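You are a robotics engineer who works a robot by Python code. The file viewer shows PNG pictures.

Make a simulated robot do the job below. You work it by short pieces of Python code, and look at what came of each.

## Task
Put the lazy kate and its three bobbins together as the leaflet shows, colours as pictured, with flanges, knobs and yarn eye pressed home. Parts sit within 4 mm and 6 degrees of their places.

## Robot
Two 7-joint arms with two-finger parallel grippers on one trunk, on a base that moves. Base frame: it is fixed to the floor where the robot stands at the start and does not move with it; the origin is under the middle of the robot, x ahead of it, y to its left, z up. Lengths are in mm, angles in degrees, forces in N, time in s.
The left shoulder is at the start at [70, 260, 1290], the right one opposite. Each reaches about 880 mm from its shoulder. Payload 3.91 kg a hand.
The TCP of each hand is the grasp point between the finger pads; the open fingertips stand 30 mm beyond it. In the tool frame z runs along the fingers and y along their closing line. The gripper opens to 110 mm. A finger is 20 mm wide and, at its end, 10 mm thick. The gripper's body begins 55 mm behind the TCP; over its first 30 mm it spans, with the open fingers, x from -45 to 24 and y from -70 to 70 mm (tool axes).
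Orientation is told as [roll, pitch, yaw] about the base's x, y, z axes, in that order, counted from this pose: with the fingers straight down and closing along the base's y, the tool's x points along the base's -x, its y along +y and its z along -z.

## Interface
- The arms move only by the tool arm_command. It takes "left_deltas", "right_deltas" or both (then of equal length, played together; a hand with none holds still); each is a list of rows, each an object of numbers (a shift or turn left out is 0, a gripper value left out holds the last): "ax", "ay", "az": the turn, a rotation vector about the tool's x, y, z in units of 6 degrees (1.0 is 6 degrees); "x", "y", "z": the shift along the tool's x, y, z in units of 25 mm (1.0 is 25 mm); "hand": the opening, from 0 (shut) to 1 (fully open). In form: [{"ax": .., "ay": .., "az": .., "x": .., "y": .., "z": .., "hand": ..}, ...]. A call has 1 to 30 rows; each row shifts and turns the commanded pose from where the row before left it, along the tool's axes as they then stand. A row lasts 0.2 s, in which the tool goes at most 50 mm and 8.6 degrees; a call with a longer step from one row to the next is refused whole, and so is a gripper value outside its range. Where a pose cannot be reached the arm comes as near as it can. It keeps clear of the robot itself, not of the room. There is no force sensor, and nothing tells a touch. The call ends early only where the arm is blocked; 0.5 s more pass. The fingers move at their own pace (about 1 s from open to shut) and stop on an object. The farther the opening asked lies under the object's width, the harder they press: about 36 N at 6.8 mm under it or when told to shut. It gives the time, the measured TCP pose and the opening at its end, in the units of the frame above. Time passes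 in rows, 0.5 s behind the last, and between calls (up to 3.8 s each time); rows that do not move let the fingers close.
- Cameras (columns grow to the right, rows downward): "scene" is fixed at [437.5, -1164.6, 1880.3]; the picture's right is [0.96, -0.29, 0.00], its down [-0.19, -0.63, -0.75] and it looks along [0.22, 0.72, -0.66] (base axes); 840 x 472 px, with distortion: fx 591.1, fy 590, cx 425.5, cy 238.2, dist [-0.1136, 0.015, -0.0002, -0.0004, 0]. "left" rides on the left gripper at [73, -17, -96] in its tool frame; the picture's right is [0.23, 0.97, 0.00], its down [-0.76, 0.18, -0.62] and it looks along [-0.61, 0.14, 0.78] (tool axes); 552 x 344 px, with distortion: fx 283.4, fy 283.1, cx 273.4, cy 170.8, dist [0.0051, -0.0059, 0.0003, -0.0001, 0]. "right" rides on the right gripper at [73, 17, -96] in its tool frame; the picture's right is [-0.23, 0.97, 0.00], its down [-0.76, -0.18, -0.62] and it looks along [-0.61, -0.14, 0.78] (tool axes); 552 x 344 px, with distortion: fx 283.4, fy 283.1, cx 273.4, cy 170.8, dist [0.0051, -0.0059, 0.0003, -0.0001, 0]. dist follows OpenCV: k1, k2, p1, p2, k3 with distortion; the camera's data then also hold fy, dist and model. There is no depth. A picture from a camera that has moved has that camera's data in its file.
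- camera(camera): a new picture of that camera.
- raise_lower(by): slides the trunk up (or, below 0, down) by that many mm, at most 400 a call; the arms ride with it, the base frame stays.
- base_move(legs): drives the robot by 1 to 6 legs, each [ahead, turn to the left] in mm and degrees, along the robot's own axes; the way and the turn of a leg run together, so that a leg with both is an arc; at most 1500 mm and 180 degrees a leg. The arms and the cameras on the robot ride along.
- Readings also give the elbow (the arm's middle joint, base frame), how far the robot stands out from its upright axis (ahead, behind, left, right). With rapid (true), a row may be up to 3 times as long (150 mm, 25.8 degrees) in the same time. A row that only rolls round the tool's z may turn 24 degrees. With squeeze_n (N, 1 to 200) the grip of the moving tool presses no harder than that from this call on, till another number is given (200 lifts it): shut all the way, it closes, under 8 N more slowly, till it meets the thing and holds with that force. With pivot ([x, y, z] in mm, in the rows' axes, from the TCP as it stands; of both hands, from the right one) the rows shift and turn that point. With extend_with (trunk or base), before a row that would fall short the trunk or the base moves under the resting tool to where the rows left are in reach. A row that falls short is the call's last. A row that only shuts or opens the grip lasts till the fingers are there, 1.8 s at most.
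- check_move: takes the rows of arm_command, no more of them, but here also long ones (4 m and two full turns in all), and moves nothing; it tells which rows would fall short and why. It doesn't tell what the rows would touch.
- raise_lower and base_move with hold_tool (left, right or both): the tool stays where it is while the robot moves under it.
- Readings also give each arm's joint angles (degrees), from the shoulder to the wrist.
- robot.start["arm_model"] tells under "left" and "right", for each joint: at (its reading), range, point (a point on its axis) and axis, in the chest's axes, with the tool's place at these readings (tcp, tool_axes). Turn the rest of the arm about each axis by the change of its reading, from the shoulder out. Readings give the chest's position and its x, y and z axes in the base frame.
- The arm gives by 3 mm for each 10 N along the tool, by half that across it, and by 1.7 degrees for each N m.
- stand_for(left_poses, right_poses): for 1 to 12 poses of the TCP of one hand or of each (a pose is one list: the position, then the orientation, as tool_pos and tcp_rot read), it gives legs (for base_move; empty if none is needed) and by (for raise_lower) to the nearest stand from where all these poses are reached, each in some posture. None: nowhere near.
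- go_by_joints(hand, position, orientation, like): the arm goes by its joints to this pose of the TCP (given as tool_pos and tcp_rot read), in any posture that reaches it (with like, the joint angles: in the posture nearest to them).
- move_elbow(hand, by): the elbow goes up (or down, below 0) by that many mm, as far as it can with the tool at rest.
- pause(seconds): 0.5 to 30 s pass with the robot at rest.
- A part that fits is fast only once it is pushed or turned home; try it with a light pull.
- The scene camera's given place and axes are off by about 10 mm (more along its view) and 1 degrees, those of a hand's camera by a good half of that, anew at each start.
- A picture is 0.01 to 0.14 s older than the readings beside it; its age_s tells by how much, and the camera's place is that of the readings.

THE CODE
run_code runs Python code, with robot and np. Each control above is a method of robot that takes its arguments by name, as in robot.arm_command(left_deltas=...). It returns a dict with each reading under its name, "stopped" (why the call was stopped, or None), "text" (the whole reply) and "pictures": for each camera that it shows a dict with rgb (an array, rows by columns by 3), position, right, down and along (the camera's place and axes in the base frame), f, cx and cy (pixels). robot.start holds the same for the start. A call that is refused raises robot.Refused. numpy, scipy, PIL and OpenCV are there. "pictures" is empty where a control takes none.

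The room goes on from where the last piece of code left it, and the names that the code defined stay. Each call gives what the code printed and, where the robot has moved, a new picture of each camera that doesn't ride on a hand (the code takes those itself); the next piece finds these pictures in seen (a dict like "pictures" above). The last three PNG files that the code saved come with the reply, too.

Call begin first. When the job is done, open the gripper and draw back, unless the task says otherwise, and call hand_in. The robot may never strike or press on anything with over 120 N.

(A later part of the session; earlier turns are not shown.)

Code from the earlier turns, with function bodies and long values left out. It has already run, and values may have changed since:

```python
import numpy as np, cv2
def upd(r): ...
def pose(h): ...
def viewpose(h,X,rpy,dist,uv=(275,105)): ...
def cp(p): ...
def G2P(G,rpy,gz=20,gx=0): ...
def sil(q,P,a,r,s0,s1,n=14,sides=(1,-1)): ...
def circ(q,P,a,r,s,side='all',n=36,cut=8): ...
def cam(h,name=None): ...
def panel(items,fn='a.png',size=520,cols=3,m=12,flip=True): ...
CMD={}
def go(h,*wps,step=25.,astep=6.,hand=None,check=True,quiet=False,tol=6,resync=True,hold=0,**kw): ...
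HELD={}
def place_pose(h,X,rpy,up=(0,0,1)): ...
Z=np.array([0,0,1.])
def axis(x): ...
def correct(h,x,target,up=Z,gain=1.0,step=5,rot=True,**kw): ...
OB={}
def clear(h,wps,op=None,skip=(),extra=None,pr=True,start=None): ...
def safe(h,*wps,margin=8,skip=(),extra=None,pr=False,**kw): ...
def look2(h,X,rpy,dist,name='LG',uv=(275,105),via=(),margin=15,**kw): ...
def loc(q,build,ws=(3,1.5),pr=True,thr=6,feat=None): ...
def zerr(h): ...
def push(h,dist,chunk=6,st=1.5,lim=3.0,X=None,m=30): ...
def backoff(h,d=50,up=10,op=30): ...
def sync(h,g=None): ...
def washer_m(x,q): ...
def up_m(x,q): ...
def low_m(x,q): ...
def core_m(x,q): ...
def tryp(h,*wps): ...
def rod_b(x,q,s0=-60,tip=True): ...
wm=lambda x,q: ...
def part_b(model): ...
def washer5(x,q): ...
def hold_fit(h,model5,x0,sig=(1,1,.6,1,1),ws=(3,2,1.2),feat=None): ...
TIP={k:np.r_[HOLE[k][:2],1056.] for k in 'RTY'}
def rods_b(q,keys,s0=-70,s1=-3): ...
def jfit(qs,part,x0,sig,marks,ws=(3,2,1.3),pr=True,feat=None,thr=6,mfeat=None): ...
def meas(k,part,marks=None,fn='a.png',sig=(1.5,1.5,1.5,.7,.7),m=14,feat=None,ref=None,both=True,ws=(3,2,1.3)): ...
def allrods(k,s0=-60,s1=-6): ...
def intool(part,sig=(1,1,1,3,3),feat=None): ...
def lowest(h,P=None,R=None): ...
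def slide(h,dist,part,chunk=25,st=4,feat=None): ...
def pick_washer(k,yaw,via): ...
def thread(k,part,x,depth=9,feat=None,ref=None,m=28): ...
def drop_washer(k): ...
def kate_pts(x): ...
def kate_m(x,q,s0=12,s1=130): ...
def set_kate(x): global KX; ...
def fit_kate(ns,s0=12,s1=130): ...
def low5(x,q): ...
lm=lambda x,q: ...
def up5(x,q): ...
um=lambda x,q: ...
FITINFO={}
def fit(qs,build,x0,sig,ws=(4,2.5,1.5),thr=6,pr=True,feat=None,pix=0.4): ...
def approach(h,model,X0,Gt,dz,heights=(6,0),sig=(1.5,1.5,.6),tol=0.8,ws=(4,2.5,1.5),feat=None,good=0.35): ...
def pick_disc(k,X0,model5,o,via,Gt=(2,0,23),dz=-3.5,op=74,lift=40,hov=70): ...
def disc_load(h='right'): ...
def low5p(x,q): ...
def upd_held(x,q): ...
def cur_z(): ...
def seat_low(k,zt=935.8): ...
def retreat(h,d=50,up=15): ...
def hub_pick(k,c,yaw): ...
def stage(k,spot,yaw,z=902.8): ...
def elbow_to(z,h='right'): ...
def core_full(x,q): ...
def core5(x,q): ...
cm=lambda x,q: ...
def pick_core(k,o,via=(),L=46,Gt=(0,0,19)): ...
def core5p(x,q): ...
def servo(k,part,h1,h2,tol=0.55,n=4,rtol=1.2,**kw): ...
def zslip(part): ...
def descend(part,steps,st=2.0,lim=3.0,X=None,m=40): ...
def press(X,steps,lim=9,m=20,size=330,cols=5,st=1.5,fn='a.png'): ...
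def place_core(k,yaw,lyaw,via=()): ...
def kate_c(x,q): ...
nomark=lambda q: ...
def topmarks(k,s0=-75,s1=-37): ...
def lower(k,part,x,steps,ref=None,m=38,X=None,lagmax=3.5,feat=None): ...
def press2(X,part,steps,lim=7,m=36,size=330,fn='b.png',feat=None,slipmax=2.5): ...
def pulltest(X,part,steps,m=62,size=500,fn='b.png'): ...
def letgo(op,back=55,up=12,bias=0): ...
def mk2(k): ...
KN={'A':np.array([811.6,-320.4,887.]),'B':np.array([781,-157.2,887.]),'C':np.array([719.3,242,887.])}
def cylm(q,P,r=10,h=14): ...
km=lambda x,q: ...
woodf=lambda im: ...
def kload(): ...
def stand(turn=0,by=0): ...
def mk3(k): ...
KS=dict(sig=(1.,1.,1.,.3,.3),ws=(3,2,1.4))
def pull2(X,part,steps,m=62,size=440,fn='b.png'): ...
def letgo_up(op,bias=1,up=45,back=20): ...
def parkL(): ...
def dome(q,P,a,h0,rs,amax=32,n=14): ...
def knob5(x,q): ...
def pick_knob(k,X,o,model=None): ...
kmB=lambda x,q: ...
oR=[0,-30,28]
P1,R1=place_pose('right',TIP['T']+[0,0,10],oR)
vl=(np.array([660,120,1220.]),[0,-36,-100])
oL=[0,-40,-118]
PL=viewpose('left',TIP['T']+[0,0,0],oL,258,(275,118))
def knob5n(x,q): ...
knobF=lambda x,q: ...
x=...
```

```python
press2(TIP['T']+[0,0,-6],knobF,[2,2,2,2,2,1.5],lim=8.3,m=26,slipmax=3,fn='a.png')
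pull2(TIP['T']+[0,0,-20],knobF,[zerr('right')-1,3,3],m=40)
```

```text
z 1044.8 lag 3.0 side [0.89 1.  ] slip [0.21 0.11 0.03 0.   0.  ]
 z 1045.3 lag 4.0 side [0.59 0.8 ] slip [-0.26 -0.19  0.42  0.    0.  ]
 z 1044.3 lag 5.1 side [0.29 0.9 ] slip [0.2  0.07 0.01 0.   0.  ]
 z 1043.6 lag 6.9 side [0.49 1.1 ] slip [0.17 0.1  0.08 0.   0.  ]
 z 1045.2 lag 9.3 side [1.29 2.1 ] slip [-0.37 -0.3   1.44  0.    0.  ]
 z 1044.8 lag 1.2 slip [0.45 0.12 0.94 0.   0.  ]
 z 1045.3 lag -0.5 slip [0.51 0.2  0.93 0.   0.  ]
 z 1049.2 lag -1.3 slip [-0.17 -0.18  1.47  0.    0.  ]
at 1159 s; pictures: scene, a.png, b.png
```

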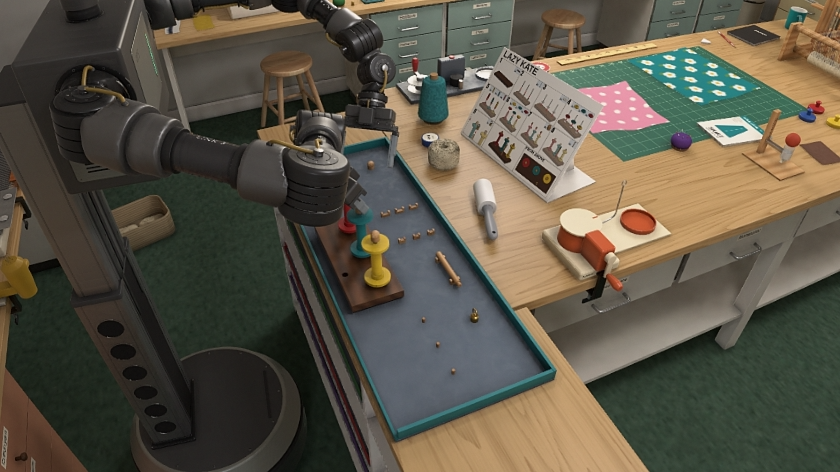

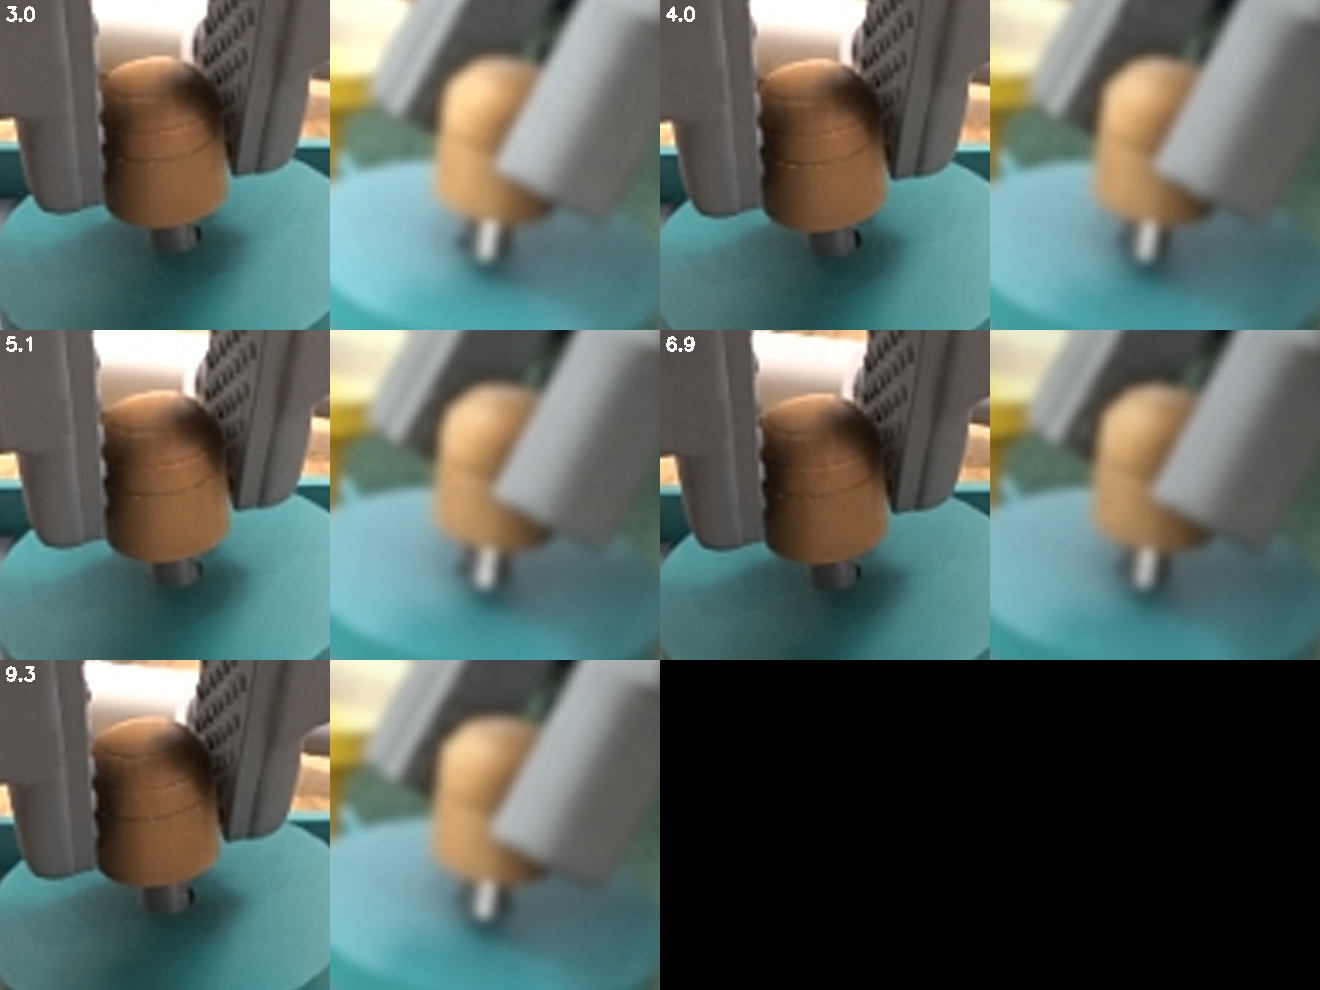

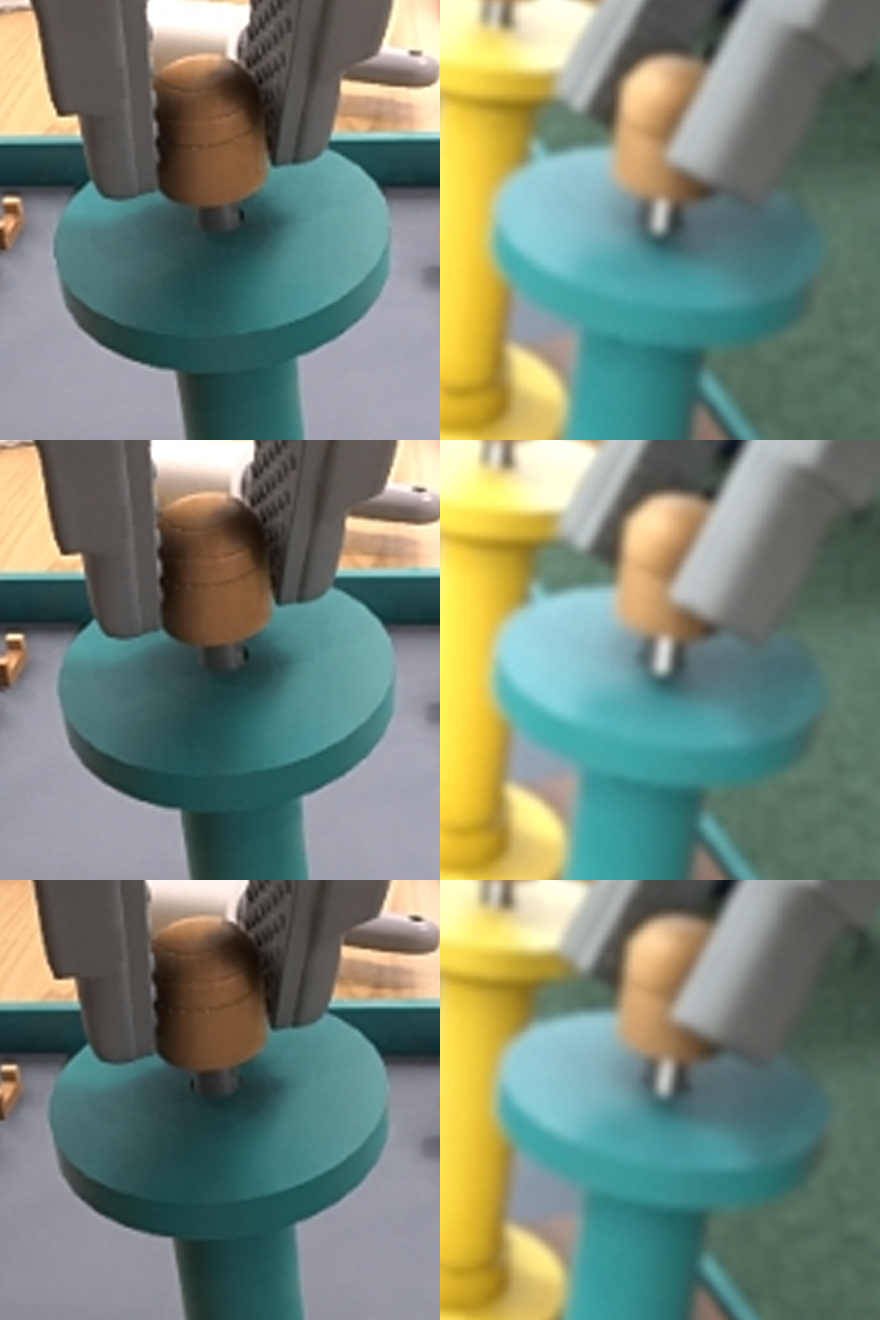

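```python
press2(TIP['T']+[0,0,-20],knobF,[3,3,2,2],lim=4.5,m=40,slipmax=5)
letgo_up(38,up=35,back=40)
OB['knobTon']=[np.r_[TIP['T'][:2],z,10] for z in (1050,1060)]
def mk4(k): return lambda q:circ(q,TIP[k],Z,30,-19,'near',60,-12)+circ(q,TIP[k],Z,30,-26,'near',40,20)
q=cp(cam('right'));ql=cp(cam('left'))
x,Q=jfit([q,ql],knob5n,[*TIP['T'][:2],1045.5,0,0],(1,1,1.5,1,1),mk4('T'));print(x-np.r_[TIP['T'],0,0])
panel([(q,knob5n(x,q)+mk4('T')(q)) for q in Q],size=700,m=14)
```

```text
z 1046.6 lag -0.1 side [0.29 1.2 ] slip [0.51 0.14 0.93 0.   0.  ]
 z 1045.4 lag 1.6 side [0.79 1.  ] slip [-0.24 -0.2   1.48  0.    0.  ]
 z 1044.8 lag 3.5 side [0.79 0.7 ] slip [0.56 0.22 0.84 0.   0.  ]
 z 1045.6 lag 5.5 side [0.89 1.3 ] slip [-0.23 -0.2   1.46  0.    0.  ]
right t 1162.8 [ 600.5 -149.  1076.8] err [1.02 0.41 1.1 ] [  0.2 -30.2  27.8] op 19.0 q [  80   33 -101  119  -59  -39  136] elb [ 492 -450 1358]
right opening 38.0 None
right t 1166.5 [ 565.3 -167.3 1109.3] err [ 1.04  1.07 -1.4 ] [  0.1 -30.3  27.9] op 38.0 q [  84   36 -102  130  -64  -40  147] elb [ 488 -464 1387]
jfit sd [0.2  0.15 0.12 0.78 0.71] cams [ 0.83  0.07  0.51  0.12 -0.05 -0.26] n [(52, 48), (52, 50)]
[  0.38  -0.13 -10.04  -0.18   0.66]
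at 1166 s; pictures: scene, b.png, a.png
```

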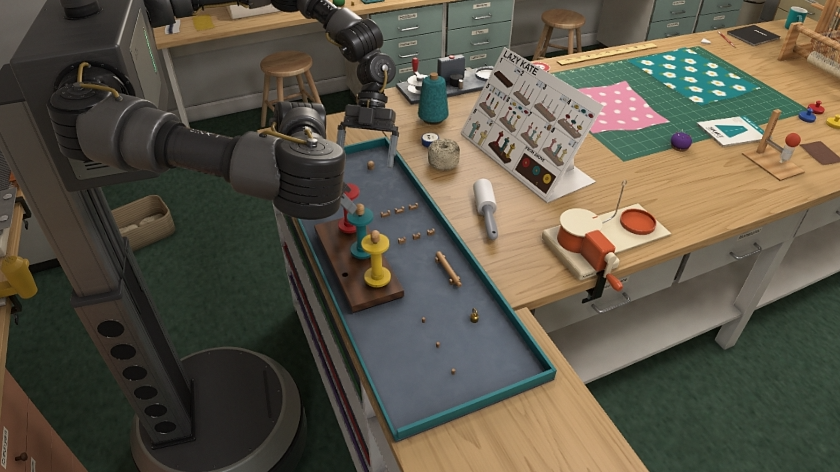

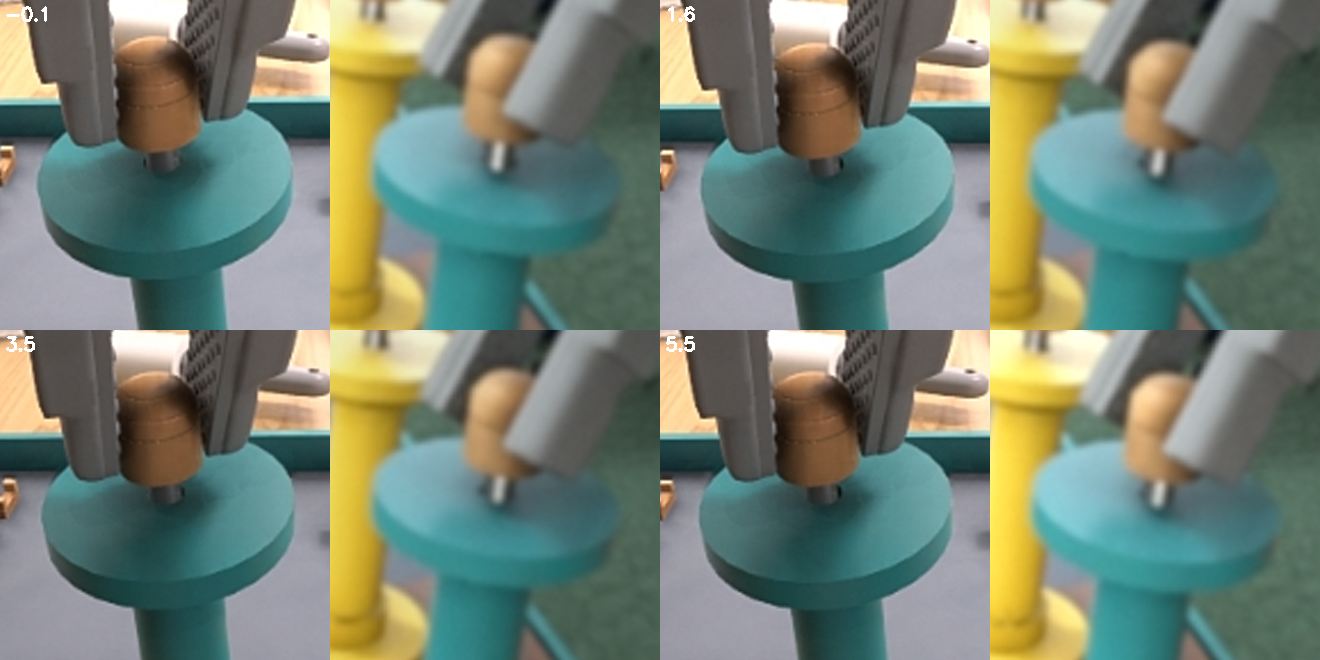

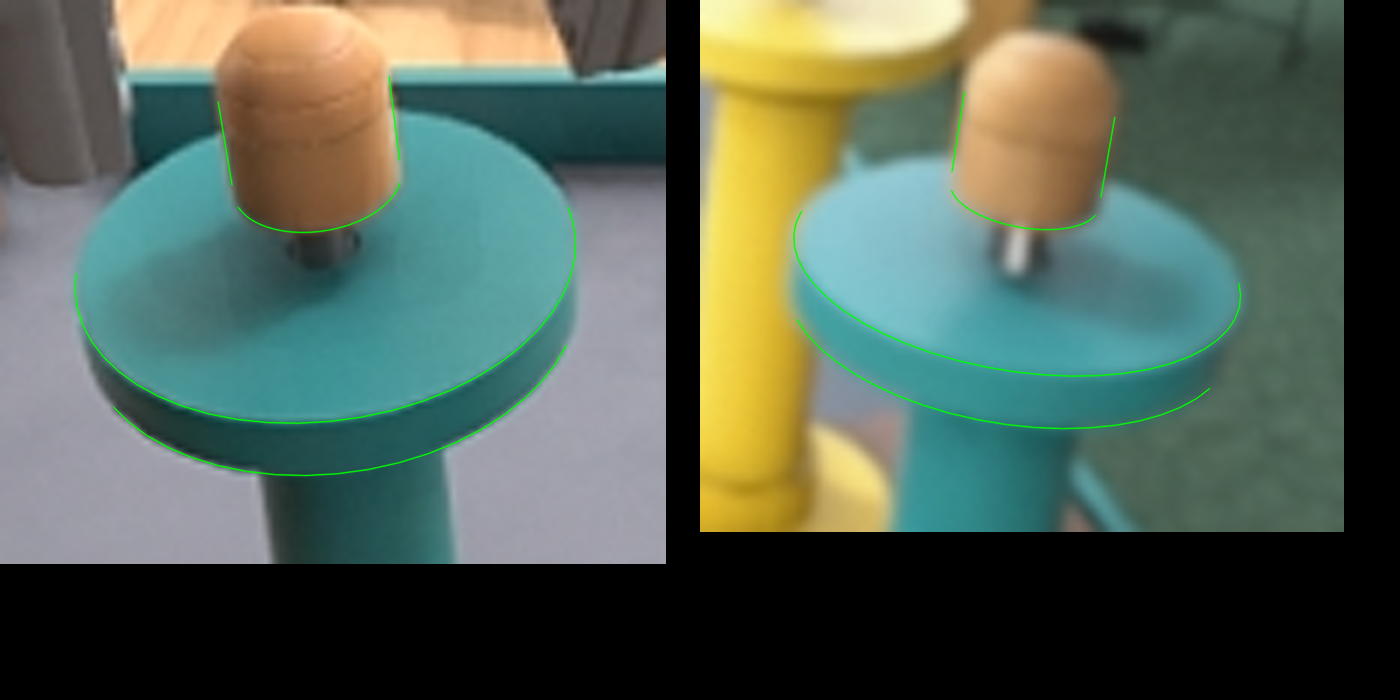

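```python
parkL()
safe('right',(CMD['right'][0]+[10,0,45],[0,-30,30]),(np.array([640,-130,1165.]),[0,-30,32]),step=16,pr=True,hand=38)
r=upd(robot.base_move(legs=[[0,22]]));print(r['stopped'],r['robot x, y, heading']);sync('right',1);sync('left',1);print(pose('right')[0],r['right_tcp_rot'],pose('left')[0])
for t,yaw in ((-30,55),(-30,40),(-30,25),(-30,10)):
    o=[0,t,yaw];Pg=G2P(KN['C']+[0,0,12],o,23,2);v2=(np.array([690,200,1130.]),[0,t,45])
    print(t,yaw,Pg,tryp('right',v2,(Pg+[0,0,120],o),(Pg,o)))
    clear('right',[v2,(Pg+[0,0,120],o),(Pg,o)],op=38,skip=['knobC'])
```

```text
left t 1171.4 [ 558.8  420.8 1301.3] err [-1.2  0.8  1.3] [ -0.1 -30.1 -90. ] op 110.1 q [ 131   69 -123  102  -74   40   38] elb [ 313  598 1520]
  clr finger:43(knobTon) body:107(knobYon) cam:177(knobTon) wrist:155(knobTon) arm:198(knobYon)
  clr finger:61(knobTon) body:128(knobYon) cam:152(knobTon) wrist:164(knobTon) arm:206(knobTon)
right t 1174.1 [ 642.4 -130.9 1164.6] err [ 2.4 -0.9 -0.4] [  0.1 -29.9  31.8] op 38.0 q [ 91  31 -97 115 -64 -25 137] elb [ 503 -434 1432]
None [102.6, 0.7, 21.2]
[ 651.    82.7 1165.9] [0.2, -29.9, 54.3] [ 366.3  563.2 1299.6]
-30 55 [713.7  234.   919.92] every row is in reach
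  clr finger:155(upRon) body:169(rodR) cam:149(rodR) wrist:185(rodR) arm:216(rodR)
  clr finger:112(rim) body:156(far) cam:145(upRon) wrist:185(upRon) arm:187(upRon)
  clr finger:50(rim) body:75(rim) cam:127(kate) wrist:129(rim) arm:112(rodR)
-30 40 [711.82 235.72 919.92] every row is in reach
  clr finger:155(upRon) body:169(rodR) cam:149(rodR) wrist:185(rodR) arm:216(rodR)
  clr finger:115(rim) body:165(far) cam:170(upRon) wrist:193(upRon) arm:197(upRon)
  clr finger:54(rim) body:76(rim) cam:124(rim) wrist:131(rim) arm:121(rodR)
-30 25 [710.45 237.87 919.92] every row is in reach
  clr finger:155(upRon) body:169(rodR) cam:149(rodR) wrist:185(rodR) arm:216(rodR)
  clr finger:115(rim) body:165(rim) cam:183(upRon) wrist:205(upRon) arm:213(upRon)
  clr finger:59(rim) body:61(rim) cam:109(rim) wrist:118(rim) arm:137(rodR)
-30 10 [709.68 240.3  919.92] every row is in reach
  clr finger:155(upRon) body:169(rodR) cam:149(rodR) wrist:185(rodR) arm:216(rodR)
  clr finger:113(rim) body:161(rim) cam:174(rim) wrist:209(rim) arm:217(rodR)
  clr finger:58(rim) body:48(rim) cam:79(rim) wrist:104(rim) arm:136(rim)
at 1176 s; pictures: scene
```

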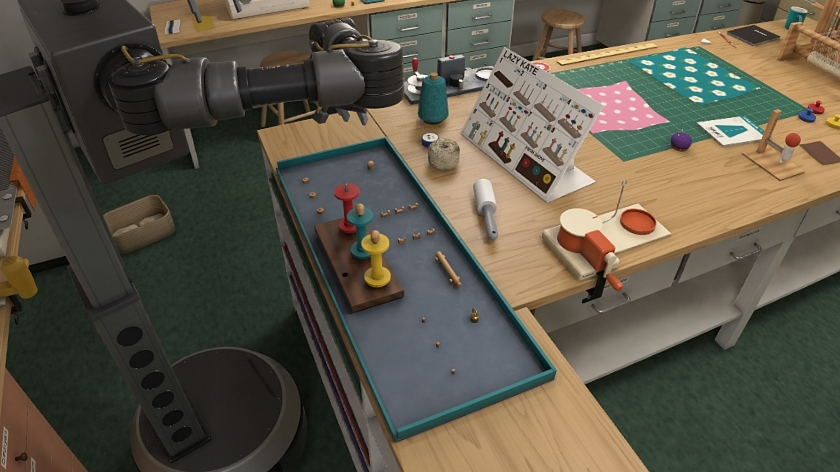

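```python
o=[0,-30,45];Pg=G2P(KN['C']+[0,0,12],o,23,2)
safe('right',(np.array([690,200,1130.]),o),(Pg+[0,0,110],o),(Pg+[0,0,48],o),step=12,astep=4,hold=2,pr=True)
qb=cp(cam('right','kC'));X=fit([qb],km,KN['C']+[0,0,.3],(3,3,.3),ws=(7,4,2,1.5));print(X,FITINFO['good'])
panel([(qb,km(X,qb))],size=750,m=45)
```

```text
clr finger:155(upRon) body:169(rodR) cam:149(rodR) wrist:185(rodR) arm:216(rodR)
  clr finger:86(knobC) body:154(far) cam:159(upRon) wrist:185(upRon) arm:186(upRon)
  clr finger:27(knobC) body:104(knobC) cam:147(knobC) wrist:136(knobC) arm:152(rodR)
right t 1182.8 [713.3 234.8 968.5] err [ 0.91 -0.29  0.58] [ -0.1 -30.2  45. ] op 38.0 q [  72    2 -107   58  -38  -22  117] elb [ 585  -70 1302]
fit [717.76 240.58 887.58] sd [0.29 0.21 0.35] n [62] mad 0.10
[717.76 240.58 887.58] 1.0
at 1183 s; pictures: scene, a.png
```

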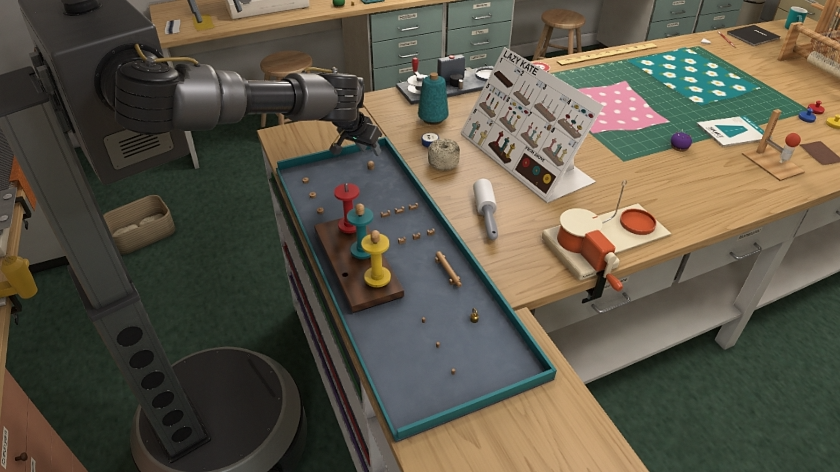

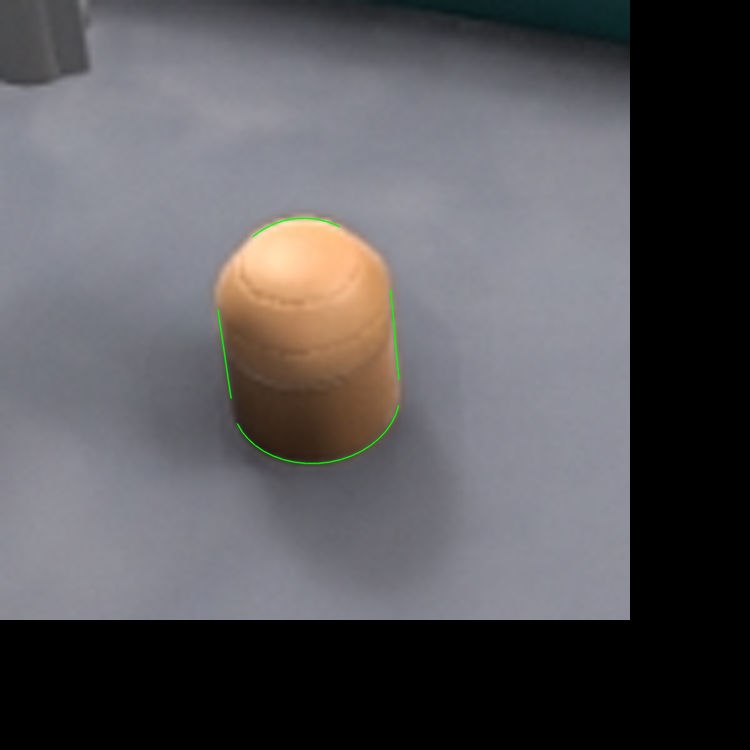

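```python
kmn=lambda x,q:knob5n([*x[:3],0,0],q)
pick_knob('C',X,o,kmn)
```

```text
part-nominal [-0.03 -0.02 -0.02] to go [ -1.38  -0.89 -48.08] good 1.00
 part-nominal [1.26 1.7  0.16] to go [ -0.21   1.25 -15.84] good 0.96
 part-nominal [ 0.27  0.89 -0.48] to go [ 0.36 -1.34 -6.45] good 1.00
 part-nominal [ 1.1   0.91 -0.19] to go [-0.27  0.75  0.14] good 1.00
right opening 19.1 None
right t 1190.7 [712.1 235.  970. ] err [0.94 0.89 0.44] [  0.  -30.2  45. ] op 19.1 q [  72    2 -107   59  -39  -23  117] elb [ 585  -74 1302]
in tool before closing [ 7.68  0.   33.41]
fit [718.51 241.32 937.08  -0.02   0.04] sd [0.29 0.2  0.23 0.29 0.29] n [46] mad 0.10
held [ 7.77 -0.24 33.28] [-0.5   0.   -0.86]
at 1191 s; pictures: scene, a.png
```

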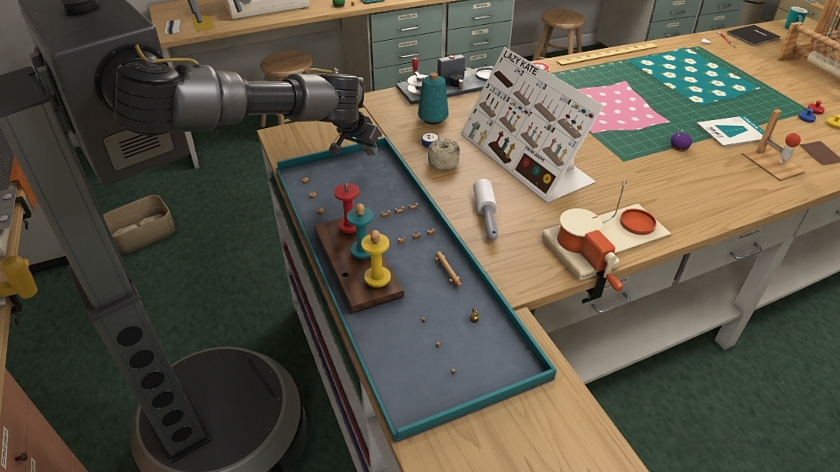

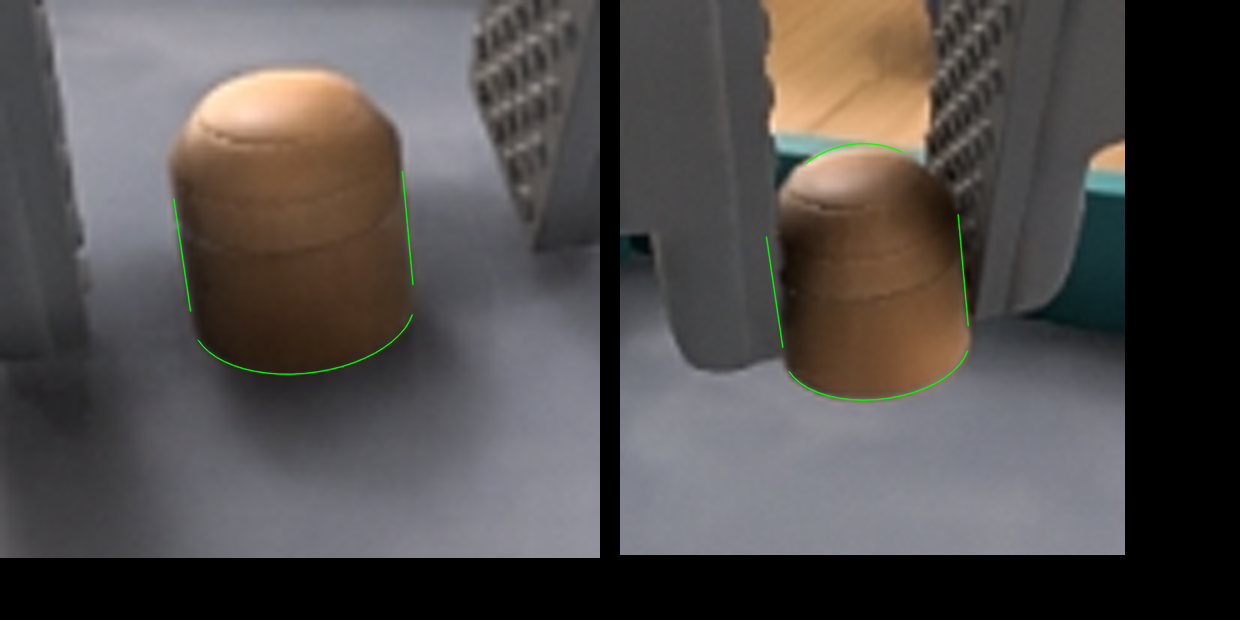

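```python
safe('right',(CMD['right'][0]+[-5,-5,100],None),(np.array([660,150,1160.]),[0,-30,58]),step=14,extra=kload(),pr=True)
r=upd(robot.base_move(legs=[[0,-22]]));print(r['stopped'],r['robot x, y, heading']);sync('right',1);sync('left',1);print(pose('right')[0],r['right_tcp_rot'],pose('left')[0])
oR=[0,-30,36]
P1,R1=place_pose('right',TIP['R']+[0,0,10],oR)
print(tryp('right',(P1+[15,-5,45],R1),(P1,R1),(P1+[0,0,-30],R1)))
safe('right',(P1+[15,-5,45],R1),extra=kload(),step=14,astep=5,hold=1,pr=True)
oL=[0,-40,-112];PL=viewpose('left',TIP['R']+[0,0,0],oL,258,(275,118));vl=(np.array([640,220,1220.]),[0,-36,-104])
safe('left',vl,(PL+[0,0,30],oL),(PL,oL),step=20,hold=1,pr=True)
go('right',(P1+[0,0,20],R1),(P1,R1),step=6,hold=2)
x,Q=meas('R',knob5n,marks=mk3('R'),sig=(1.5,1.5,1.5,.3,.3),ws=(4,2.5,1.5))
```

```text
clr finger:76(rim) body:123(far) cam:149(upRon) wrist:162(upRon) arm:158(upRon) load:79(rim)
  clr finger:156(rim) body:195(upRon) cam:158(upRon) wrist:196(upRon) arm:208(upRon) load:151(rim)
right t 1194.7 [ 659.8  149.5 1159.6] err [-0.2 -0.5 -0.4] [ -0.2 -30.   58.1] op 19.0 q [ 90  22 -97 103 -60 -22 129] elb [ 638 -192 1425]
None [100.6, -1.2, -0.8]
[ 675.5  -71.1 1158.5] [0.1, -30.0, 35.7] [ 558.5  419.2 1300.7]
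every row is in reach
  clr finger:55(rodR) body:109(knobTon) cam:131(knobTon) wrist:152(knobTon) arm:191(knobTon) load:46(rodR)
right t 1198.4 [ 605.6  -53.2 1144. ] err [0.08 2.42 0.33] [  0.  -30.1  36.1] op 19.0 q [ 89  20 -97 116 -66 -30 144] elb [ 531 -362 1409]
  clr finger:204(other) body:231(other) cam:311(far) wrist:272(other) arm:309(other)
  clr finger:78(other) body:85(other) cam:195(other) wrist:126(other) arm:163(other)
  clr finger:77(other) body:85(other) cam:197(other) wrist:122(other) arm:154(other)
left t 1203.6 [ 630.1   71.3 1129.7] err [-1.28  0.44  0.8 ] [  -0.3  -40.  -111.9] op 110.1 q [  93   26 -113   89  -39   32   51] elb [ 528  394 1425]
right t 1205.8 [ 590.9  -51.2 1098.2] err [ 0.38 -0.58 -0.47] [  0.1 -30.1  36.1] op 19.0 q [  84   19 -100  116  -63  -36  143] elb [ 532 -360 1375]
jfit sd [0.19 0.11 0.14 0.29 0.29] cams [ 1.37  0.8   0.82  0.08 -0.05  0.18] n [(36, 86), (34, 48)]
pred [-0.29 -0.67  8.99  0.07  0.03] meas [-0.28 -0.49 10.96  0.15  0.02]
   in tool [ 8.56  0.08 31.61] held [ 7.77 -0.24 33.28]
at 1206 s; pictures: scene, a.png
```

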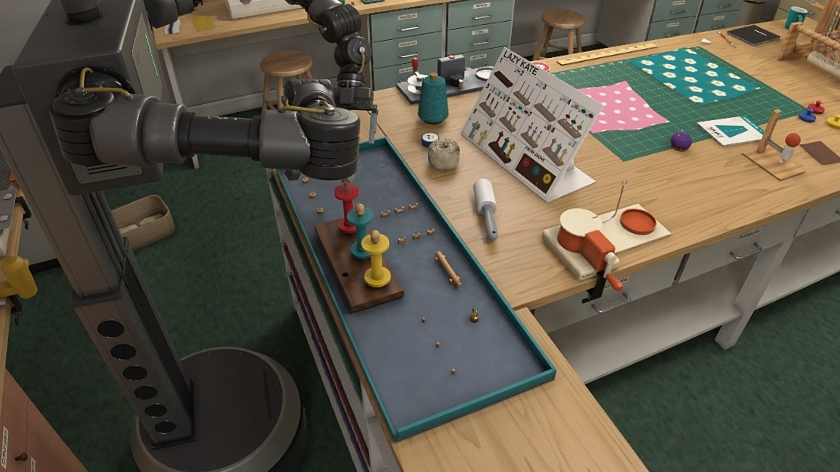

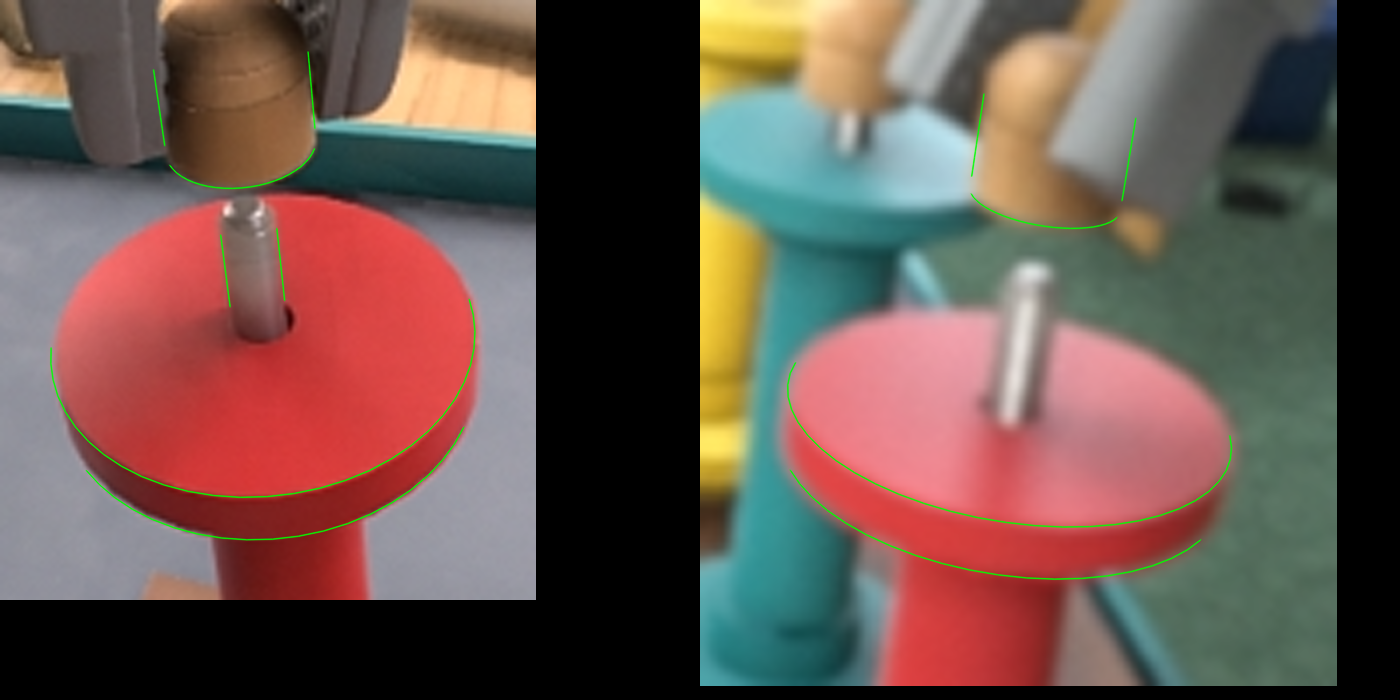

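```python
HELD['right'][0]=np.array([8.5,0,31.7])
ref=TIP['R']+[-.5,0,0]
x=servo('R',knob5n,6.5,4.5,marks=mk3('R'),tol=.7,n=3,ref=ref,**KS)
ok=lower('R',knobF,x,[x[2]-1056-1,2.5,2.5,2,2,2],m=26,lagmax=4.,ref=ref)
```

```text
jfit sd [0.19 0.11 0.14 0.29 0.29] cams [ 1.38  0.82  0.8   0.07 -0.    0.18] n [(36, 85), (33, 48)]
pred [-1.08 -1.32  9.99  0.07  0.03] meas [ 0.14 -0.5  10.99  0.18  0.04]
   in tool [ 8.62  0.11 31.52] held [ 8.5  0.  31.7]
jfit sd [0.17 0.14 0.14 0.29 0.29] cams [ 0.49 -0.36 -0.03  0.19  0.11  0.28] n [(30, 88), (36, 50)]
pred [-1.15 -0.64  7.34  0.09  0.09] meas [ 0.14 -0.75  6.75  0.11  0.21]
   in tool [ 8.11 -0.22 32.59] held [ 8.5  0.  31.7]
jfit sd [0.17 0.14 0.14 0.29 0.3 ] cams [1.1  0.2  0.64 0.17 0.08 0.15] n [(23, 87), (34, 49)]
pred [-1.83 -0.45  4.47  0.09  0.11] meas [-0.23  0.05  4.77  0.12  0.17]
   in tool [ 8.23 -0.   32.33] held [ 8.5  0.  31.7]
slip [0.03 0.08 0.   0.   0.  ] at [-1.2   0.14  1.81] lag 1.2
slip [ 0.16  0.12 -0.1   0.    0.  ] at [-0.99  0.37 -1.37] lag 1.8
slip [ 0.17  0.14 -0.13  0.    0.  ] at [-0.38  0.59 -3.76] lag 0.3
slip [ 0.17  0.13 -0.17  0.    0.  ] at [-1.94  0.65 -6.49] lag 0.6
slip [ 0.1   0.11 -0.11  0.    0.  ] at [-0.94  1.41 -8.37] lag 0.7
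slip [ 0.12  0.11 -0.11  0.    0.  ] at [ -0.94   1.42 -10.54] lag 0.5
ok True
at 1212 s; pictures: scene, a.png, b.png
```

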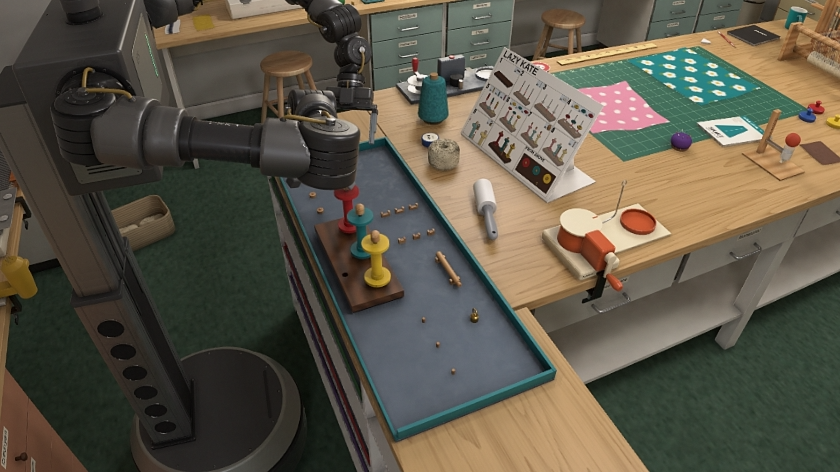

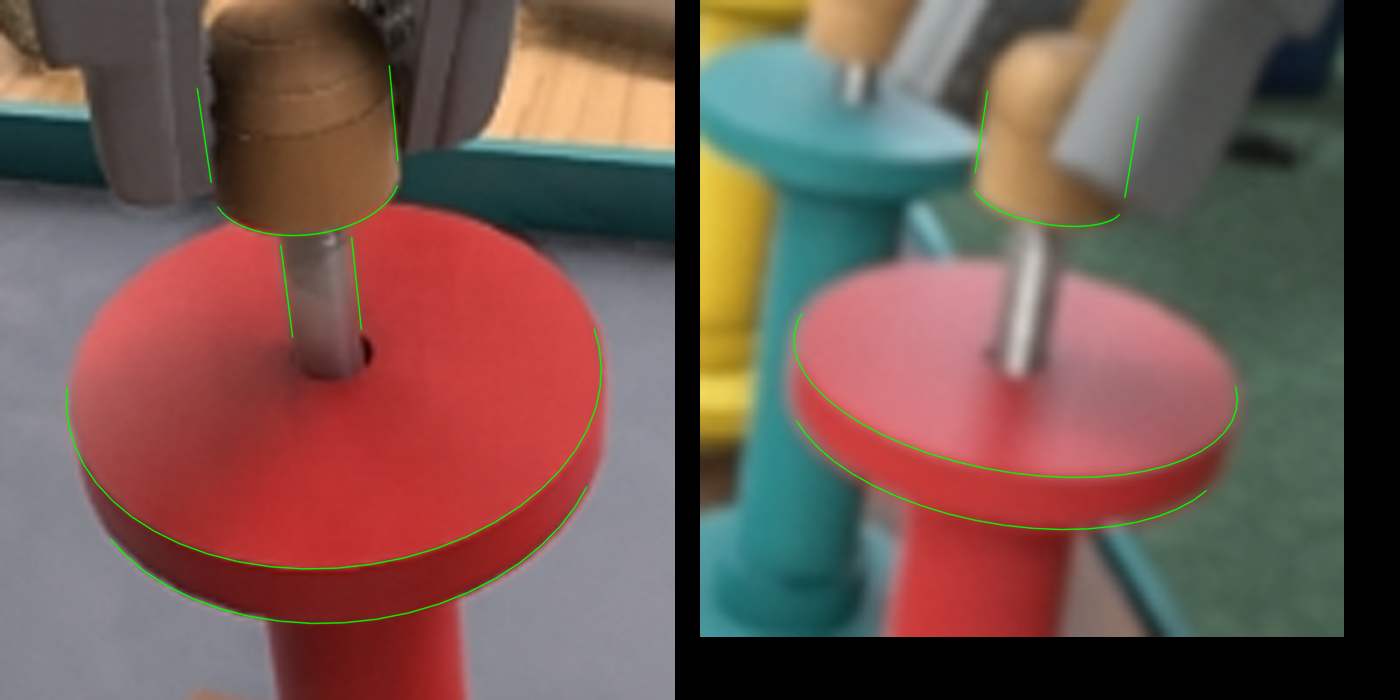

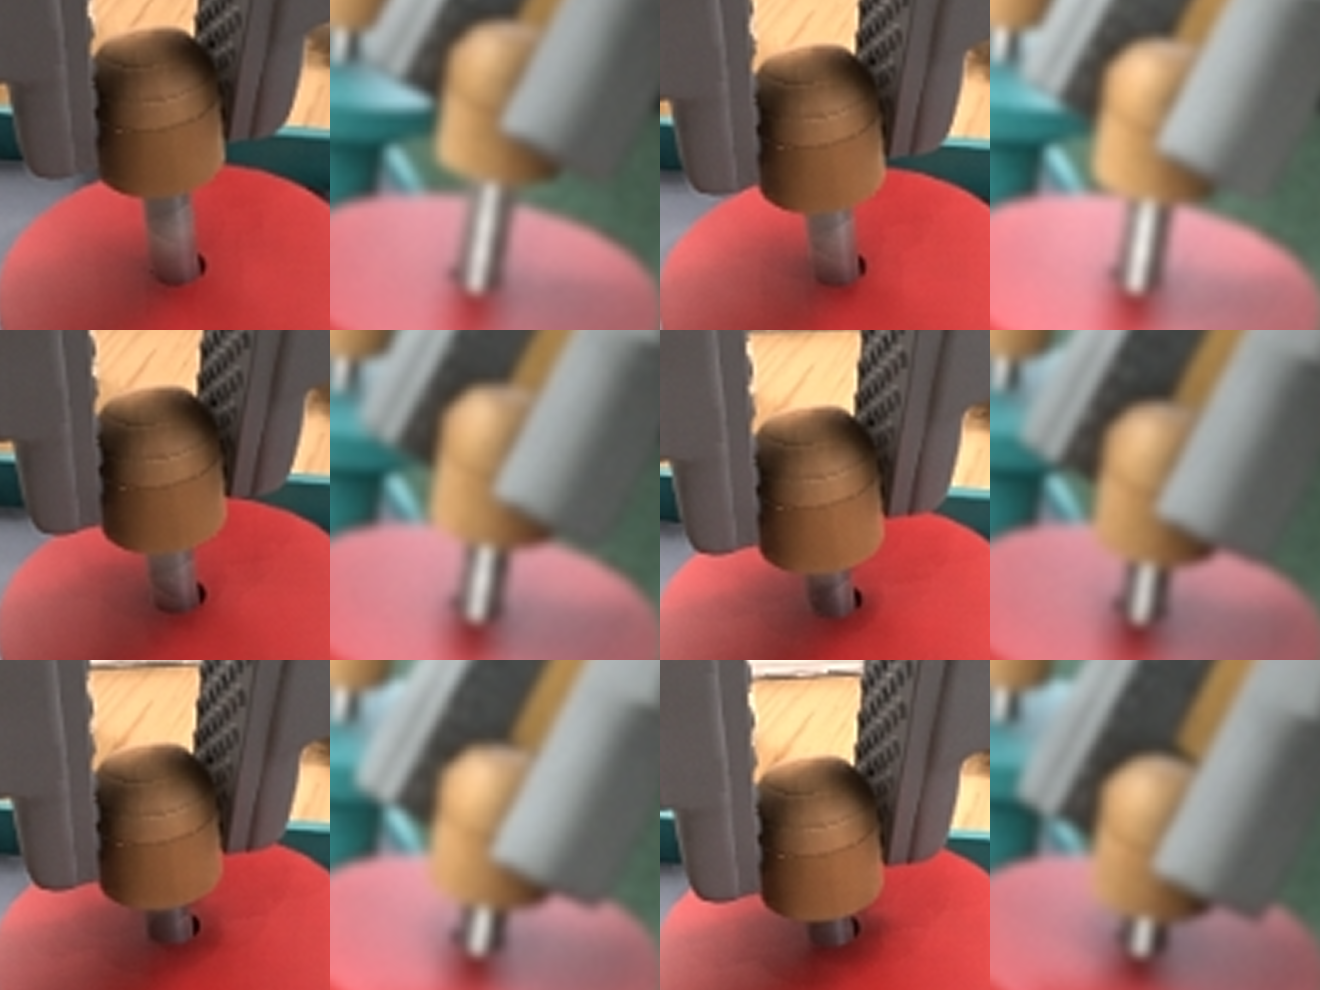

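```python
press2(TIP['R']+[0,0,-6],knobF,[2,2,2,1.5,1.5],lim=7.6,m=26,slipmax=3,fn='a.png')
pull2(TIP['R']+[0,0,-20],knobF,[zerr('right')-.5,3,3],m=40)
```

```text
z 1045.4 lag 2.7 side [ 1.18 -0.38] slip [ 0.14  0.12 -0.15  0.    0.  ]
 z 1045.4 lag 4.6 side [ 1.18 -0.08] slip [ 0.09  0.09 -0.12  0.    0.  ]
 z 1045.9 lag 6.4 side [1.68 1.22] slip [ 0.15  0.12 -0.16  0.    0.  ]
 z 1045.5 lag 7.8 side [1.28 1.22] slip [ 0.19  0.13 -0.16  0.    0.  ]
 z 1046.0 lag 0.9 slip [ 0.17  0.1  -0.09  0.    0.  ]
 z 1047.0 lag -1.5 slip [ 0.11  0.09 -0.01  0.    0.  ]
 z 1050.1 lag -0.1 slip [ 0.16  0.11 -0.04  0.    0.  ]
at 1218 s; pictures: scene, a.png, b.png
```

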